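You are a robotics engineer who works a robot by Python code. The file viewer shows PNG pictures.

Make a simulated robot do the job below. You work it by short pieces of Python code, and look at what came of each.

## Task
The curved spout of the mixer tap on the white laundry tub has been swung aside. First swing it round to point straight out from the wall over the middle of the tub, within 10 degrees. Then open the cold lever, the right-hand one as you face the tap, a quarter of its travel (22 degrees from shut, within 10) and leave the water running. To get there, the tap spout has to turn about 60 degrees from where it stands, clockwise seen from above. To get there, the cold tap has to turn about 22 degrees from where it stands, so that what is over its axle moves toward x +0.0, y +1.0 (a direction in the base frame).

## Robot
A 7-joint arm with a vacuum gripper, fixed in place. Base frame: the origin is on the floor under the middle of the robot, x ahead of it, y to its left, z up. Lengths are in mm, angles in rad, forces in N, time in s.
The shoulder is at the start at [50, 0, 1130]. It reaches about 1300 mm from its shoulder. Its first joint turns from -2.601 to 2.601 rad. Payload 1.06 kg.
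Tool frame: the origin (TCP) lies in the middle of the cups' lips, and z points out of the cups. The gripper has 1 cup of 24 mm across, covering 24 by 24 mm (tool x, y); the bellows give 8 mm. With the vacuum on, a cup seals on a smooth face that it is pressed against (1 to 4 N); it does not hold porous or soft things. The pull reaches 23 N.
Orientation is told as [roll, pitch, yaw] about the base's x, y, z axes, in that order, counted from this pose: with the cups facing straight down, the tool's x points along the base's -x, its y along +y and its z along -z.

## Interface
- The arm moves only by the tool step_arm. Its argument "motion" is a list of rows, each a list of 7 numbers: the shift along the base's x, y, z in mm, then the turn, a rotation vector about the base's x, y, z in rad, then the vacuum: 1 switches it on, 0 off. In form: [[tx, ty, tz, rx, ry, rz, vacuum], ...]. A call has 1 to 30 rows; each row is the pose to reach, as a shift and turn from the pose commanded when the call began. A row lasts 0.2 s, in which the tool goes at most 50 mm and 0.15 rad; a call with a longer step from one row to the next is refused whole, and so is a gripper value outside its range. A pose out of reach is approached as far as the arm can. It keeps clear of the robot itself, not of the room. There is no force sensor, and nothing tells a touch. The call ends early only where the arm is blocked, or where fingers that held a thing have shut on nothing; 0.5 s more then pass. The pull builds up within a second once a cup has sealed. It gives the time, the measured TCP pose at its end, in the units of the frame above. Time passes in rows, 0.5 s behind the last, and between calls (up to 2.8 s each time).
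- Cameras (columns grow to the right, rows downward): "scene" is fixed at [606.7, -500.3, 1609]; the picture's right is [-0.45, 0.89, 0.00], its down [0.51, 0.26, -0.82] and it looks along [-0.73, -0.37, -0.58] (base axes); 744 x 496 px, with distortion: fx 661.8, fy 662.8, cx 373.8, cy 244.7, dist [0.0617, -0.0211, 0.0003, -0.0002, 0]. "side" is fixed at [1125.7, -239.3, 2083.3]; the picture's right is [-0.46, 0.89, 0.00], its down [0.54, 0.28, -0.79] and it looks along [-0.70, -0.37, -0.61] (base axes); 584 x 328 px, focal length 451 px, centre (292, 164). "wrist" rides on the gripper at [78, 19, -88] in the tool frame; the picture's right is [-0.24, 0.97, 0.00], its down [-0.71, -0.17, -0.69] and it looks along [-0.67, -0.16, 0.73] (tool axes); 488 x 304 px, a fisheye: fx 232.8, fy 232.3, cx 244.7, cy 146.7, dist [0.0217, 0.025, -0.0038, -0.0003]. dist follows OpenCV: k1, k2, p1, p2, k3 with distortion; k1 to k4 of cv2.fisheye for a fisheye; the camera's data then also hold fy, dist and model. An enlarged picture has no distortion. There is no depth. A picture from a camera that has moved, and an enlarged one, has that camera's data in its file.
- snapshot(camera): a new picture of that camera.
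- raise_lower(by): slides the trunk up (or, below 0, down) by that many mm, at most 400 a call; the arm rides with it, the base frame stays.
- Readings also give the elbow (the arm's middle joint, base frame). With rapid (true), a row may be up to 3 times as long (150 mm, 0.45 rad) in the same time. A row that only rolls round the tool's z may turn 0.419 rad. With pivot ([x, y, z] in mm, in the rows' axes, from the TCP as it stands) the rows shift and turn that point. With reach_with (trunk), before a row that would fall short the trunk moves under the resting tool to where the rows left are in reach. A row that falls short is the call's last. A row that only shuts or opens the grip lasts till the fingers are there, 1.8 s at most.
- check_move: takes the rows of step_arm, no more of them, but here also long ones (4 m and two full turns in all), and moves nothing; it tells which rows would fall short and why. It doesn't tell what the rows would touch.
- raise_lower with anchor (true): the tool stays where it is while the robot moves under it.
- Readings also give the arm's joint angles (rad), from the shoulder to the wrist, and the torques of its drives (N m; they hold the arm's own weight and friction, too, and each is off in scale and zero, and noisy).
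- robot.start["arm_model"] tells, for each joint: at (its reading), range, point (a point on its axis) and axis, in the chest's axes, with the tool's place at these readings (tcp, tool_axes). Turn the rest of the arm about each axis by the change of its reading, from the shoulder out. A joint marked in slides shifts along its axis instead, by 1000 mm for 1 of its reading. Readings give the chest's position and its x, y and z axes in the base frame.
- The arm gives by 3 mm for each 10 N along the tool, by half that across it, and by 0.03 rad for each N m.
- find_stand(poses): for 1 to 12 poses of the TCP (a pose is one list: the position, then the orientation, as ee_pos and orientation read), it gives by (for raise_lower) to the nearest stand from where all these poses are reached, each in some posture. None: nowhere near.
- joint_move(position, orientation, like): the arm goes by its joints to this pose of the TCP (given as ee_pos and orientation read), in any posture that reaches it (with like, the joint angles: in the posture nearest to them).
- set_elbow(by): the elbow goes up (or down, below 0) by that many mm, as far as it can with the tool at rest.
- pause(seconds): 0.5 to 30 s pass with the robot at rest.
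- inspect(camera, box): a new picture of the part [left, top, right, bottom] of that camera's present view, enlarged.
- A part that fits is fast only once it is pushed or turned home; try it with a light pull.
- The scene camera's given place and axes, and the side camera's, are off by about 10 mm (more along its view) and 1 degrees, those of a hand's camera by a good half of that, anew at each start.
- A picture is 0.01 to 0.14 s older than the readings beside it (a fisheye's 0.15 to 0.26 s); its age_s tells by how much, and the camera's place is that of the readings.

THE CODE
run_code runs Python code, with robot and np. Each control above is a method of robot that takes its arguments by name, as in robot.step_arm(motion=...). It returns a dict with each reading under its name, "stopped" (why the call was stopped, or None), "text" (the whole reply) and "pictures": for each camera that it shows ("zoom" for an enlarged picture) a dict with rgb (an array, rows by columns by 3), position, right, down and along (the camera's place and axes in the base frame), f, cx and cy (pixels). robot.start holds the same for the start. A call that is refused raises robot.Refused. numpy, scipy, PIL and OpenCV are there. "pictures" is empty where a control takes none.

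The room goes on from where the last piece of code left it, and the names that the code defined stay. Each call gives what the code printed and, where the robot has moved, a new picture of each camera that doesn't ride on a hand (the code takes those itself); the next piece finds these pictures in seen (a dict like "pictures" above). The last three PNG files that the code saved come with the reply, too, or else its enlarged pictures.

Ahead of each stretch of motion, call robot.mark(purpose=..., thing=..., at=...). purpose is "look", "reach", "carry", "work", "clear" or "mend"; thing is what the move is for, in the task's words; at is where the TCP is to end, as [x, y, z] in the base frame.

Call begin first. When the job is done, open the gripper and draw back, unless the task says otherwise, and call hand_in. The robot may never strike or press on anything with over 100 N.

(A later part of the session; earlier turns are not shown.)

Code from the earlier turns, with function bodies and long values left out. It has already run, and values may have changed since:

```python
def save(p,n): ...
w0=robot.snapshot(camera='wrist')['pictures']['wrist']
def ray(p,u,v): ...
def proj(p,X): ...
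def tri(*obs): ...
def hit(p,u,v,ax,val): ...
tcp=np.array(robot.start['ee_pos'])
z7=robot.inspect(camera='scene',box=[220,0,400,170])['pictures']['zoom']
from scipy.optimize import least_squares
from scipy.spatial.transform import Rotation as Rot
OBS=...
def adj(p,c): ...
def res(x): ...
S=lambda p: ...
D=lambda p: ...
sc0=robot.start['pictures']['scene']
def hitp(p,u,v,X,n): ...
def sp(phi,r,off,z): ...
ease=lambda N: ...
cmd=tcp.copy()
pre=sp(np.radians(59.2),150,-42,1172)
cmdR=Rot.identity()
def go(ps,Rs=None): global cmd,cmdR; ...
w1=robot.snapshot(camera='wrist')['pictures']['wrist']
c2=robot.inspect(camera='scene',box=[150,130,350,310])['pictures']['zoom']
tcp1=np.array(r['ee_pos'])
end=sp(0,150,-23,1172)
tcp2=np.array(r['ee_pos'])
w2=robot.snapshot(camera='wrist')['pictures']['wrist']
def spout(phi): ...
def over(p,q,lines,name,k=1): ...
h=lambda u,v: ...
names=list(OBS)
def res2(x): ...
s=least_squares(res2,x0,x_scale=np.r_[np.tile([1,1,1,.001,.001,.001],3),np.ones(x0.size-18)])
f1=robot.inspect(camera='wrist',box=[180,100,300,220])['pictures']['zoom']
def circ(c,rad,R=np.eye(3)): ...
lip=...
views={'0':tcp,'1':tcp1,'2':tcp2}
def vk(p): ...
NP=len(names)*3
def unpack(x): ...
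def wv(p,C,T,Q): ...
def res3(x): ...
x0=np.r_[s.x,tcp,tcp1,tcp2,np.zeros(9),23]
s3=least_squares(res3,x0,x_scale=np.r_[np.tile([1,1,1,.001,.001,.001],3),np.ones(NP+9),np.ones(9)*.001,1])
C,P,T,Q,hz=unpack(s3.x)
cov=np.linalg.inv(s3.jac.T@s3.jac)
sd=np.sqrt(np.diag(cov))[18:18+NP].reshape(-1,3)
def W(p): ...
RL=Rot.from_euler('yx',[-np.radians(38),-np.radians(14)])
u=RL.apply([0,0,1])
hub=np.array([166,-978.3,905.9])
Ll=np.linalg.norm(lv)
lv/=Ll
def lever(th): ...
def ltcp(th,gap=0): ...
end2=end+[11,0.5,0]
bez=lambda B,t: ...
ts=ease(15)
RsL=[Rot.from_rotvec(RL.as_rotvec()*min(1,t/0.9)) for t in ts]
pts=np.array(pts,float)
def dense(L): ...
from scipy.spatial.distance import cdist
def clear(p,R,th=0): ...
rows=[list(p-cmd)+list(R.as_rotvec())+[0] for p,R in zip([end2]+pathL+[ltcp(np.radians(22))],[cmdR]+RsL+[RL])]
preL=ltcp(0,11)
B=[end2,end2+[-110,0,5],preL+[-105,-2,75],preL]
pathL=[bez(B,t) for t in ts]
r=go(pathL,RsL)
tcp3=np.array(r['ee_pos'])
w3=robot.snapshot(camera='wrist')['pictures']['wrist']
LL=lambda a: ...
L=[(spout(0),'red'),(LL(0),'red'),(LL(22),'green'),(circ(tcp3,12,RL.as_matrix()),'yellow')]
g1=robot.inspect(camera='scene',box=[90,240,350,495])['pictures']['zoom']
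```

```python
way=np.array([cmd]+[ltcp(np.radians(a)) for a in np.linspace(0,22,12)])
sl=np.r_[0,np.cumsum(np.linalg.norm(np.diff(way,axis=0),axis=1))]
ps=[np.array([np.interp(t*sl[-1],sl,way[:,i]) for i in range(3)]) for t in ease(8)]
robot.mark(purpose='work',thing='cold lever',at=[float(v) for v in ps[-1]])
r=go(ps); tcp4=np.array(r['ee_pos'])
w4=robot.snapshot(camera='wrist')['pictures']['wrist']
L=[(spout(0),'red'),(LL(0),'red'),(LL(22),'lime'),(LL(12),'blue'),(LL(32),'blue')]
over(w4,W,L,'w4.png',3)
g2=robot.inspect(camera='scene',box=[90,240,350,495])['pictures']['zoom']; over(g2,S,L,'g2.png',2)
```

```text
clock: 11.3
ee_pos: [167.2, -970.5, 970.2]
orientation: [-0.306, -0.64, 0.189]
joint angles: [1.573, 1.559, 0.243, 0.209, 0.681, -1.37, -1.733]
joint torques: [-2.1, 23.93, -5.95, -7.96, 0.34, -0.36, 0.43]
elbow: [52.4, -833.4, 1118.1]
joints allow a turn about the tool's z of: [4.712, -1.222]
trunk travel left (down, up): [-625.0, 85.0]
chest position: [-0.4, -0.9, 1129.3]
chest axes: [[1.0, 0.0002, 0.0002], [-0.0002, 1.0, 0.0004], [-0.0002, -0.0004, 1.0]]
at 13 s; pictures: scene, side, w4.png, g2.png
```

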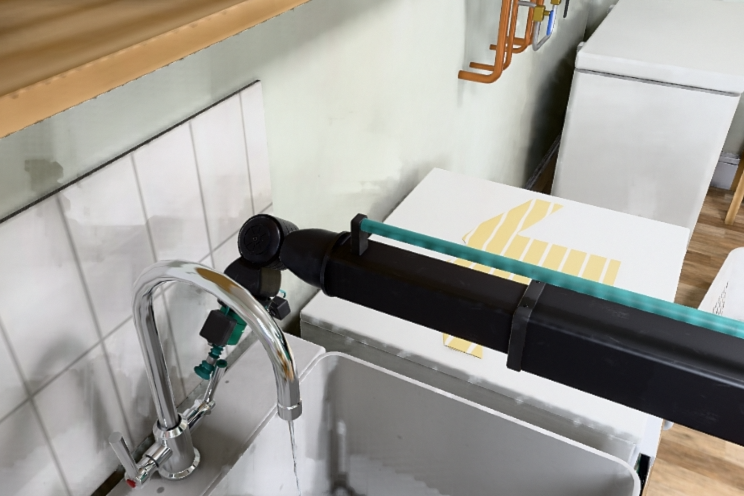

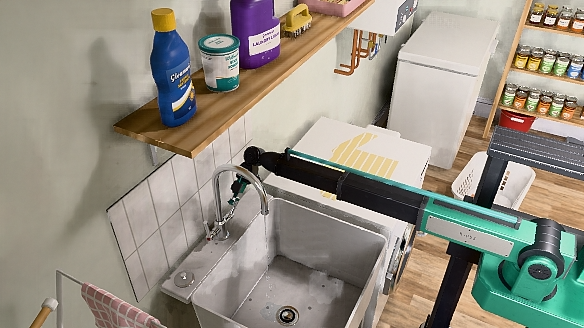

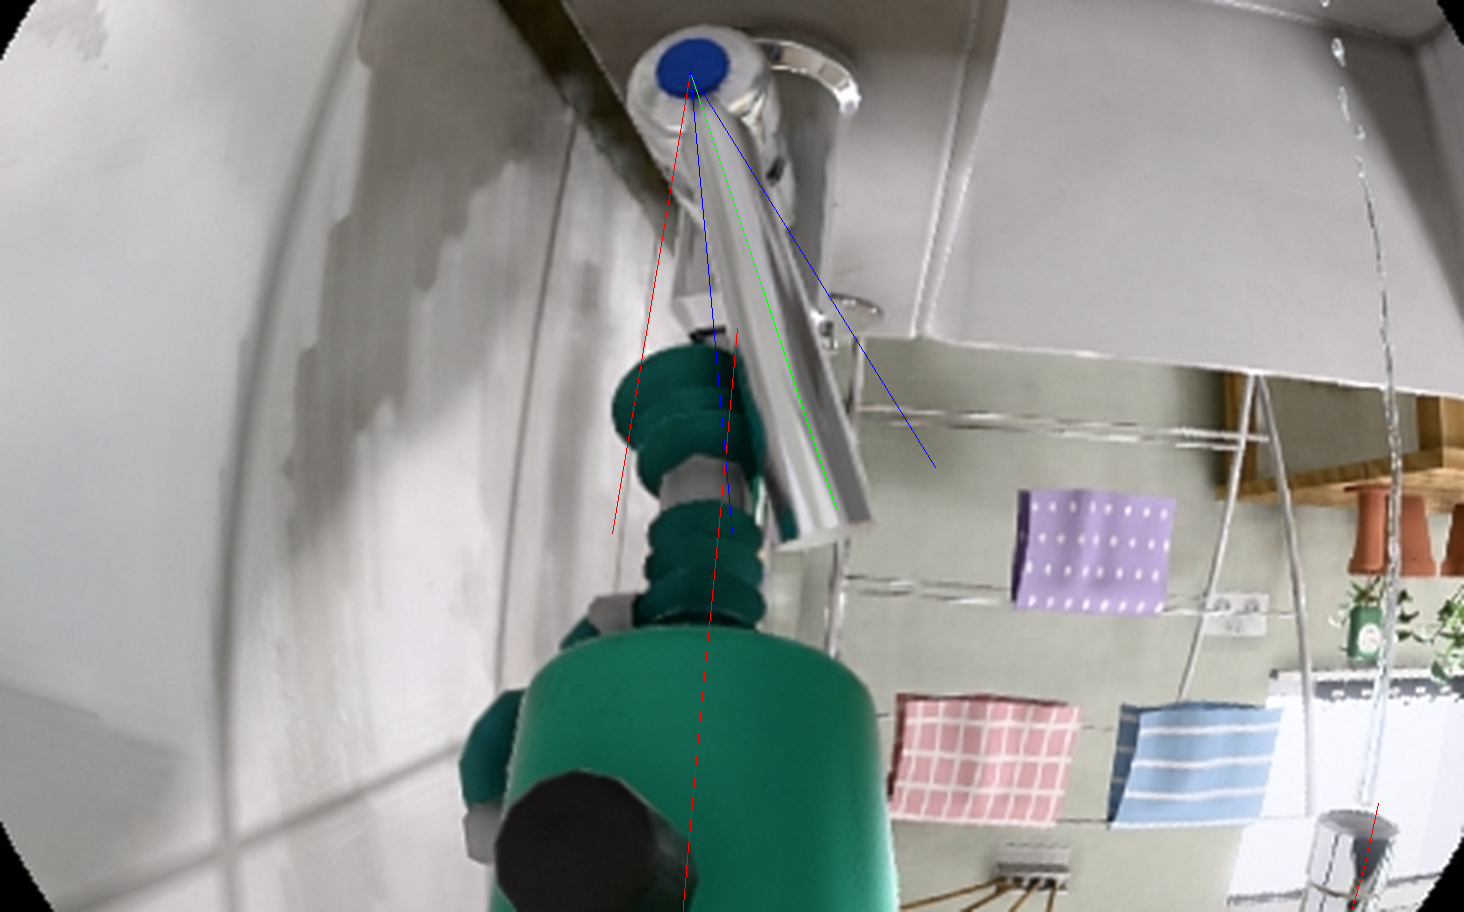

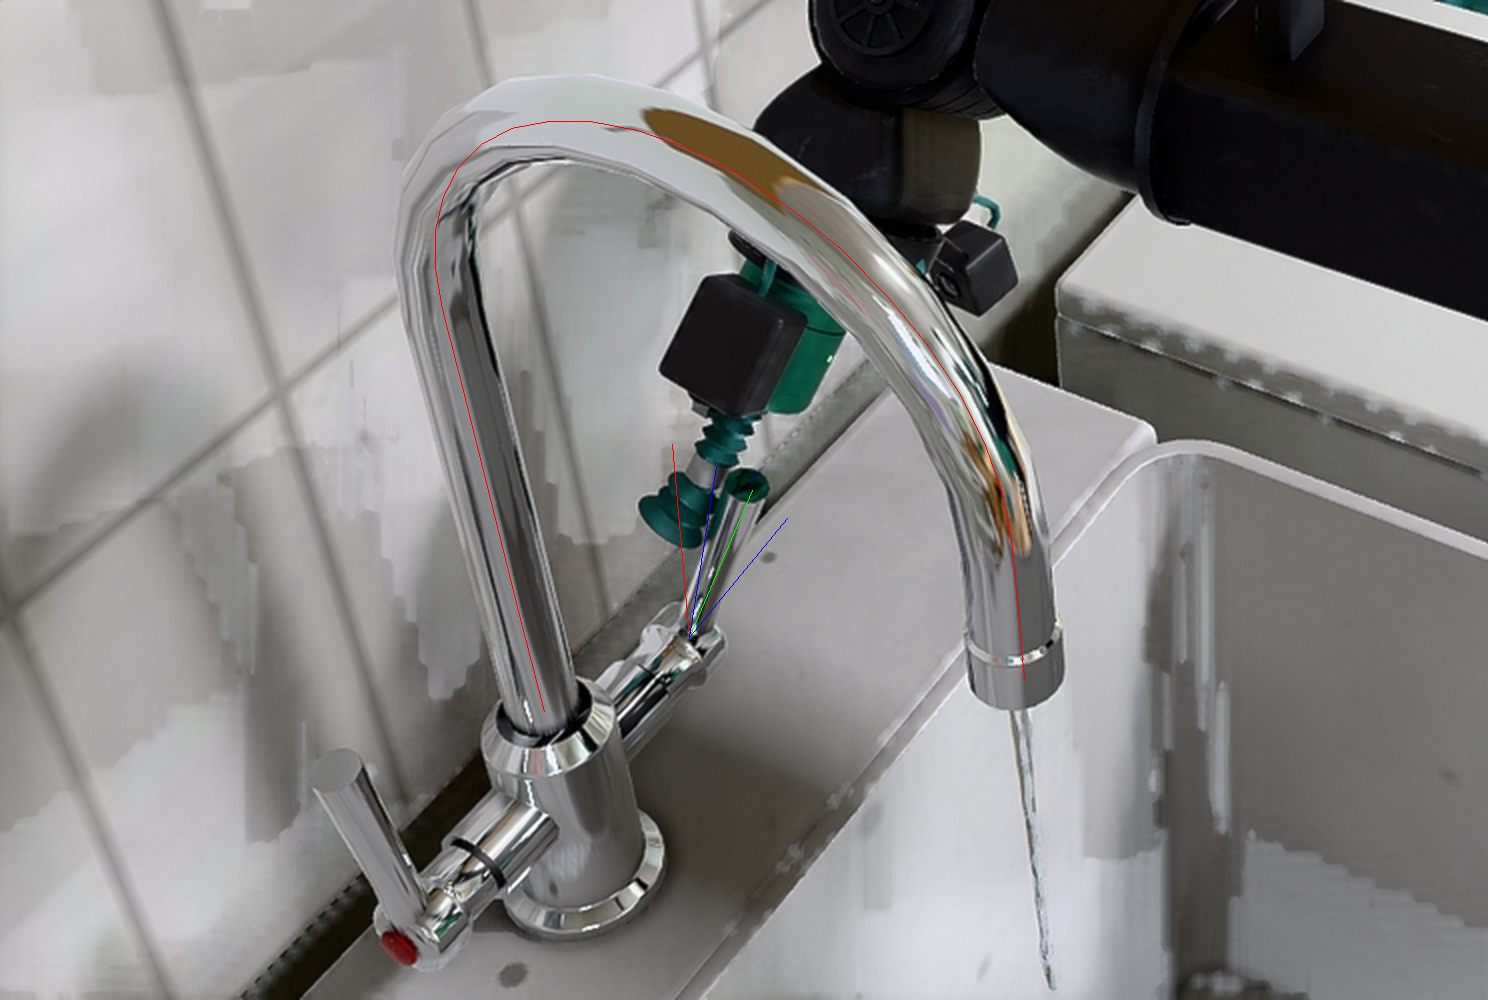

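```python
fin=np.array([45,-945,1095.])
B=[cmd.copy(),cmd+[-8,-30,28],cmd+[-70,-15,85],fin]
ps=[bez(B,t) for t in ease(9)]
for p in ps: print(p.round(),clear(p,RL,np.radians(20.5)))
assert all(clear(p,RL)['wall']>25 and clear(p,RL)['spout']>30 for p in ps)
robot.mark(purpose='clear',thing='cold lever',at=[float(v) for v in fin])
r=go(ps)
g3=robot.inspect(camera='scene',box=[90,240,350,495])['pictures']['zoom']; over(g3,S,L,'g3.png',2)
g4=robot.inspect(camera='side',box=[150,130,400,328])['pictures']['zoom']; over(g4,D,[],'g4.png',2)
w5=robot.snapshot(camera='wrist')['pictures']['wrist']; over(w5,W,L,'w5.png',3)
```

```text
[ 166. -972.  972.] {'spout': 46, 'lever': 0, 'wall': 56}
[ 162. -978.  980.] {'spout': 49, 'lever': 8, 'wall': 49}
[ 152. -984.  995.] {'spout': 59, 'lever': 19, 'wall': 44}
[ 134. -985. 1015.] {'spout': 77, 'lever': 37, 'wall': 43}
[ 110. -980. 1039.] {'spout': 101, 'lever': 65, 'wall': 48}
[  85. -970. 1062.] {'spout': 127, 'lever': 97, 'wall': 58}
[  64. -958. 1080.] {'spout': 149, 'lever': 124, 'wall': 70}
[  50. -949. 1091.] {'spout': 164, 'lever': 142, 'wall': 79}
[  45. -945. 1095.] {'spout': 170, 'lever': 148, 'wall': 83}
clock: 16.3
ee_pos: [45.3, -941.5, 1095.7]
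orientation: [-0.305, -0.642, 0.188]
joint angles: [1.707, 1.695, 0.237, 0.204, 0.689, -1.562, -1.751]
joint torques: [-1.52, 25.03, 2.86, 0.22, 0.35, 0.39, 0.39]
elbow: [-59.3, -806.1, 1227.7]
joints allow a turn about the tool's z of: [4.712, -1.222]
trunk travel left (down, up): [-625.0, 85.0]
chest position: [-0.4, -0.5, 1129.3]
chest axes: [[1.0, 0.0, 0.0002], [0.0, 1.0, 0.0001], [-0.0002, -0.0001, 1.0]]
at 19 s; pictures: scene, side, g3.png, g4.png, w5.png
```

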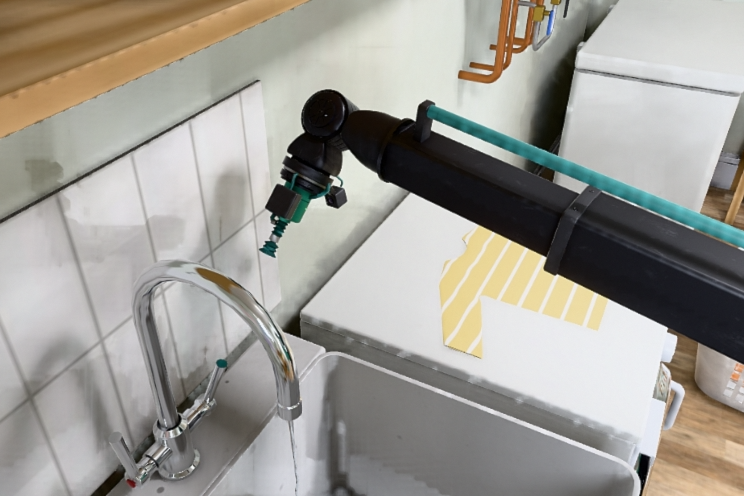

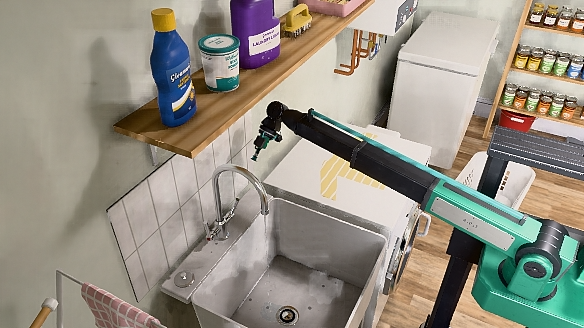

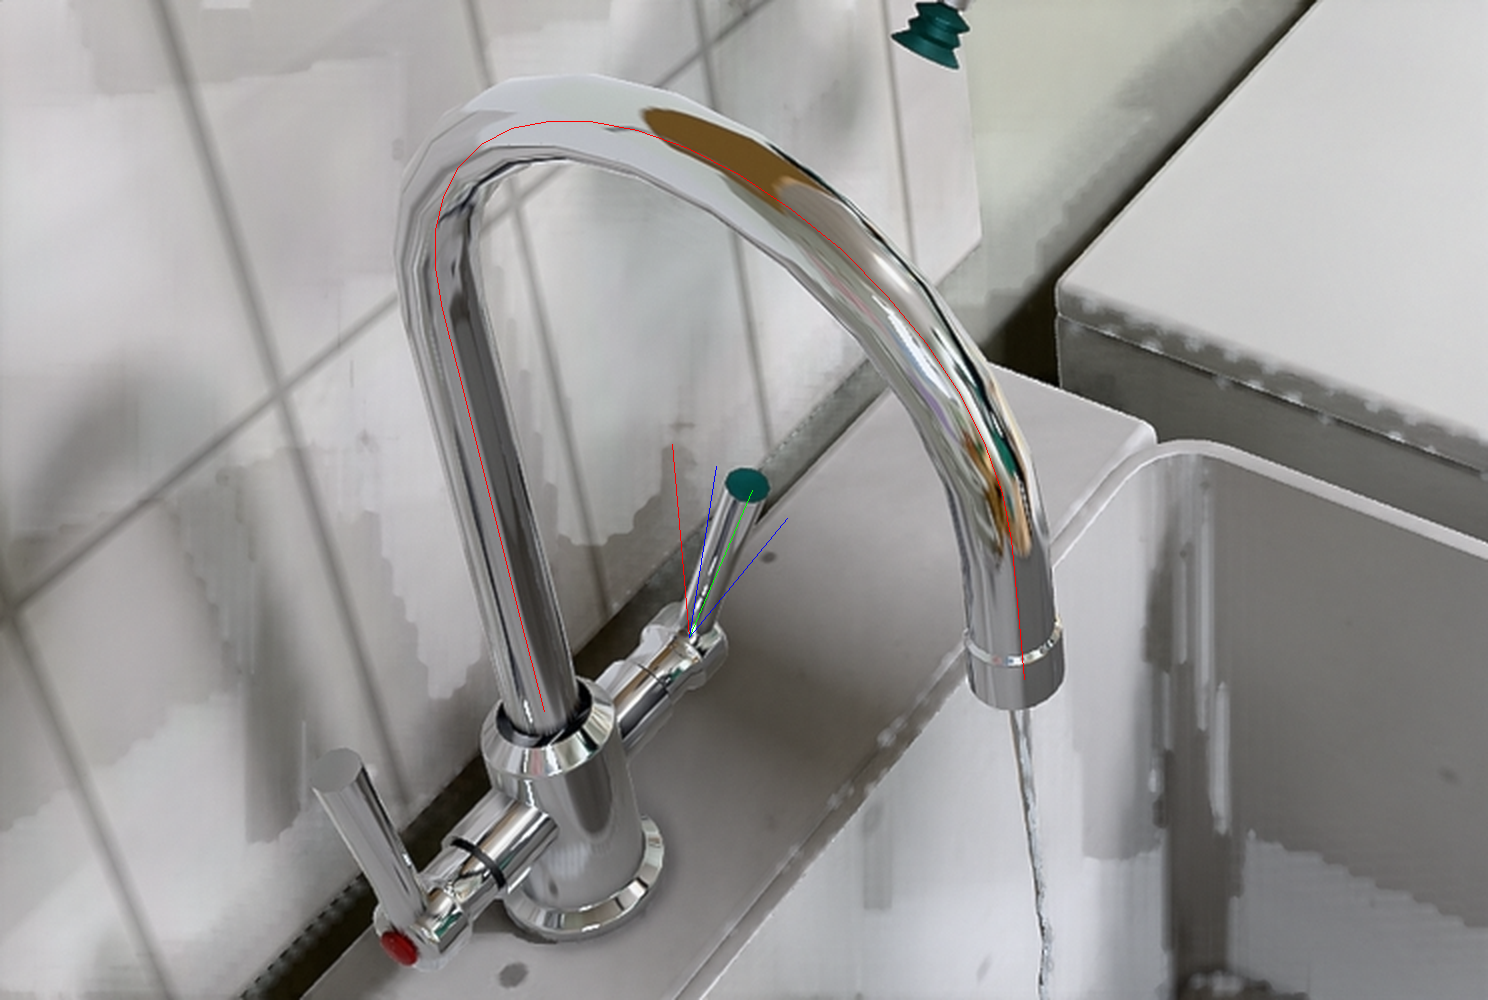

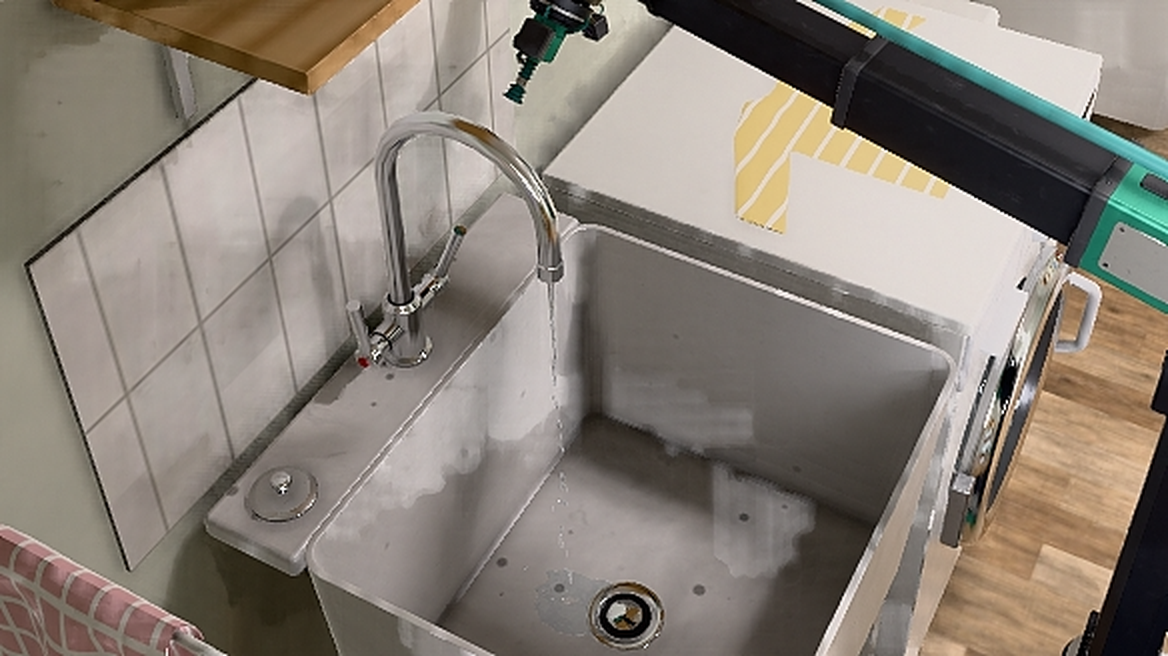

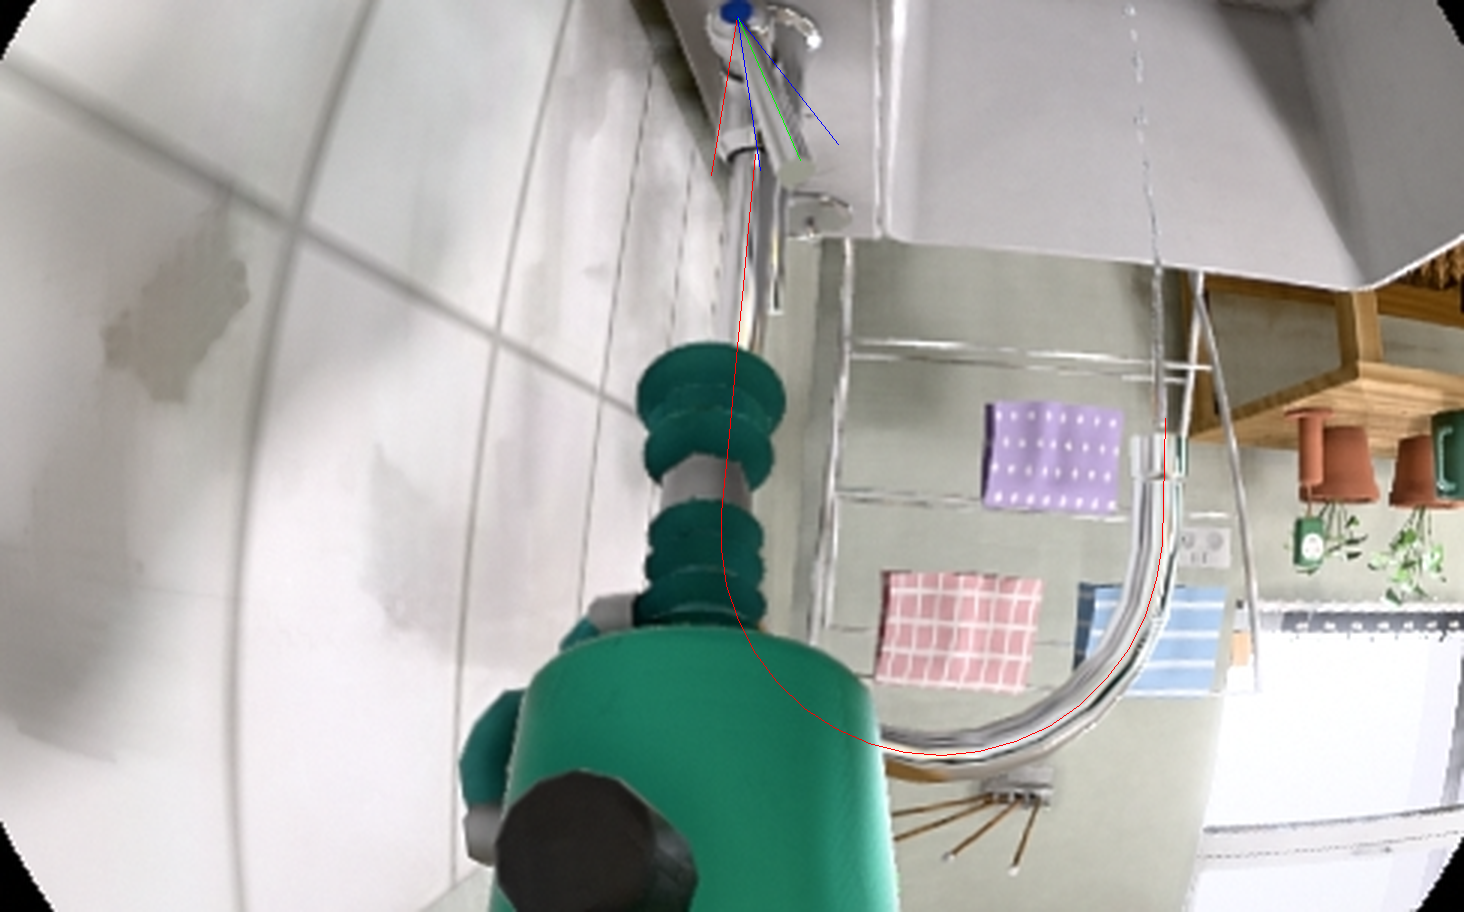

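Request:
hand_in()

```text
Handed in.
```

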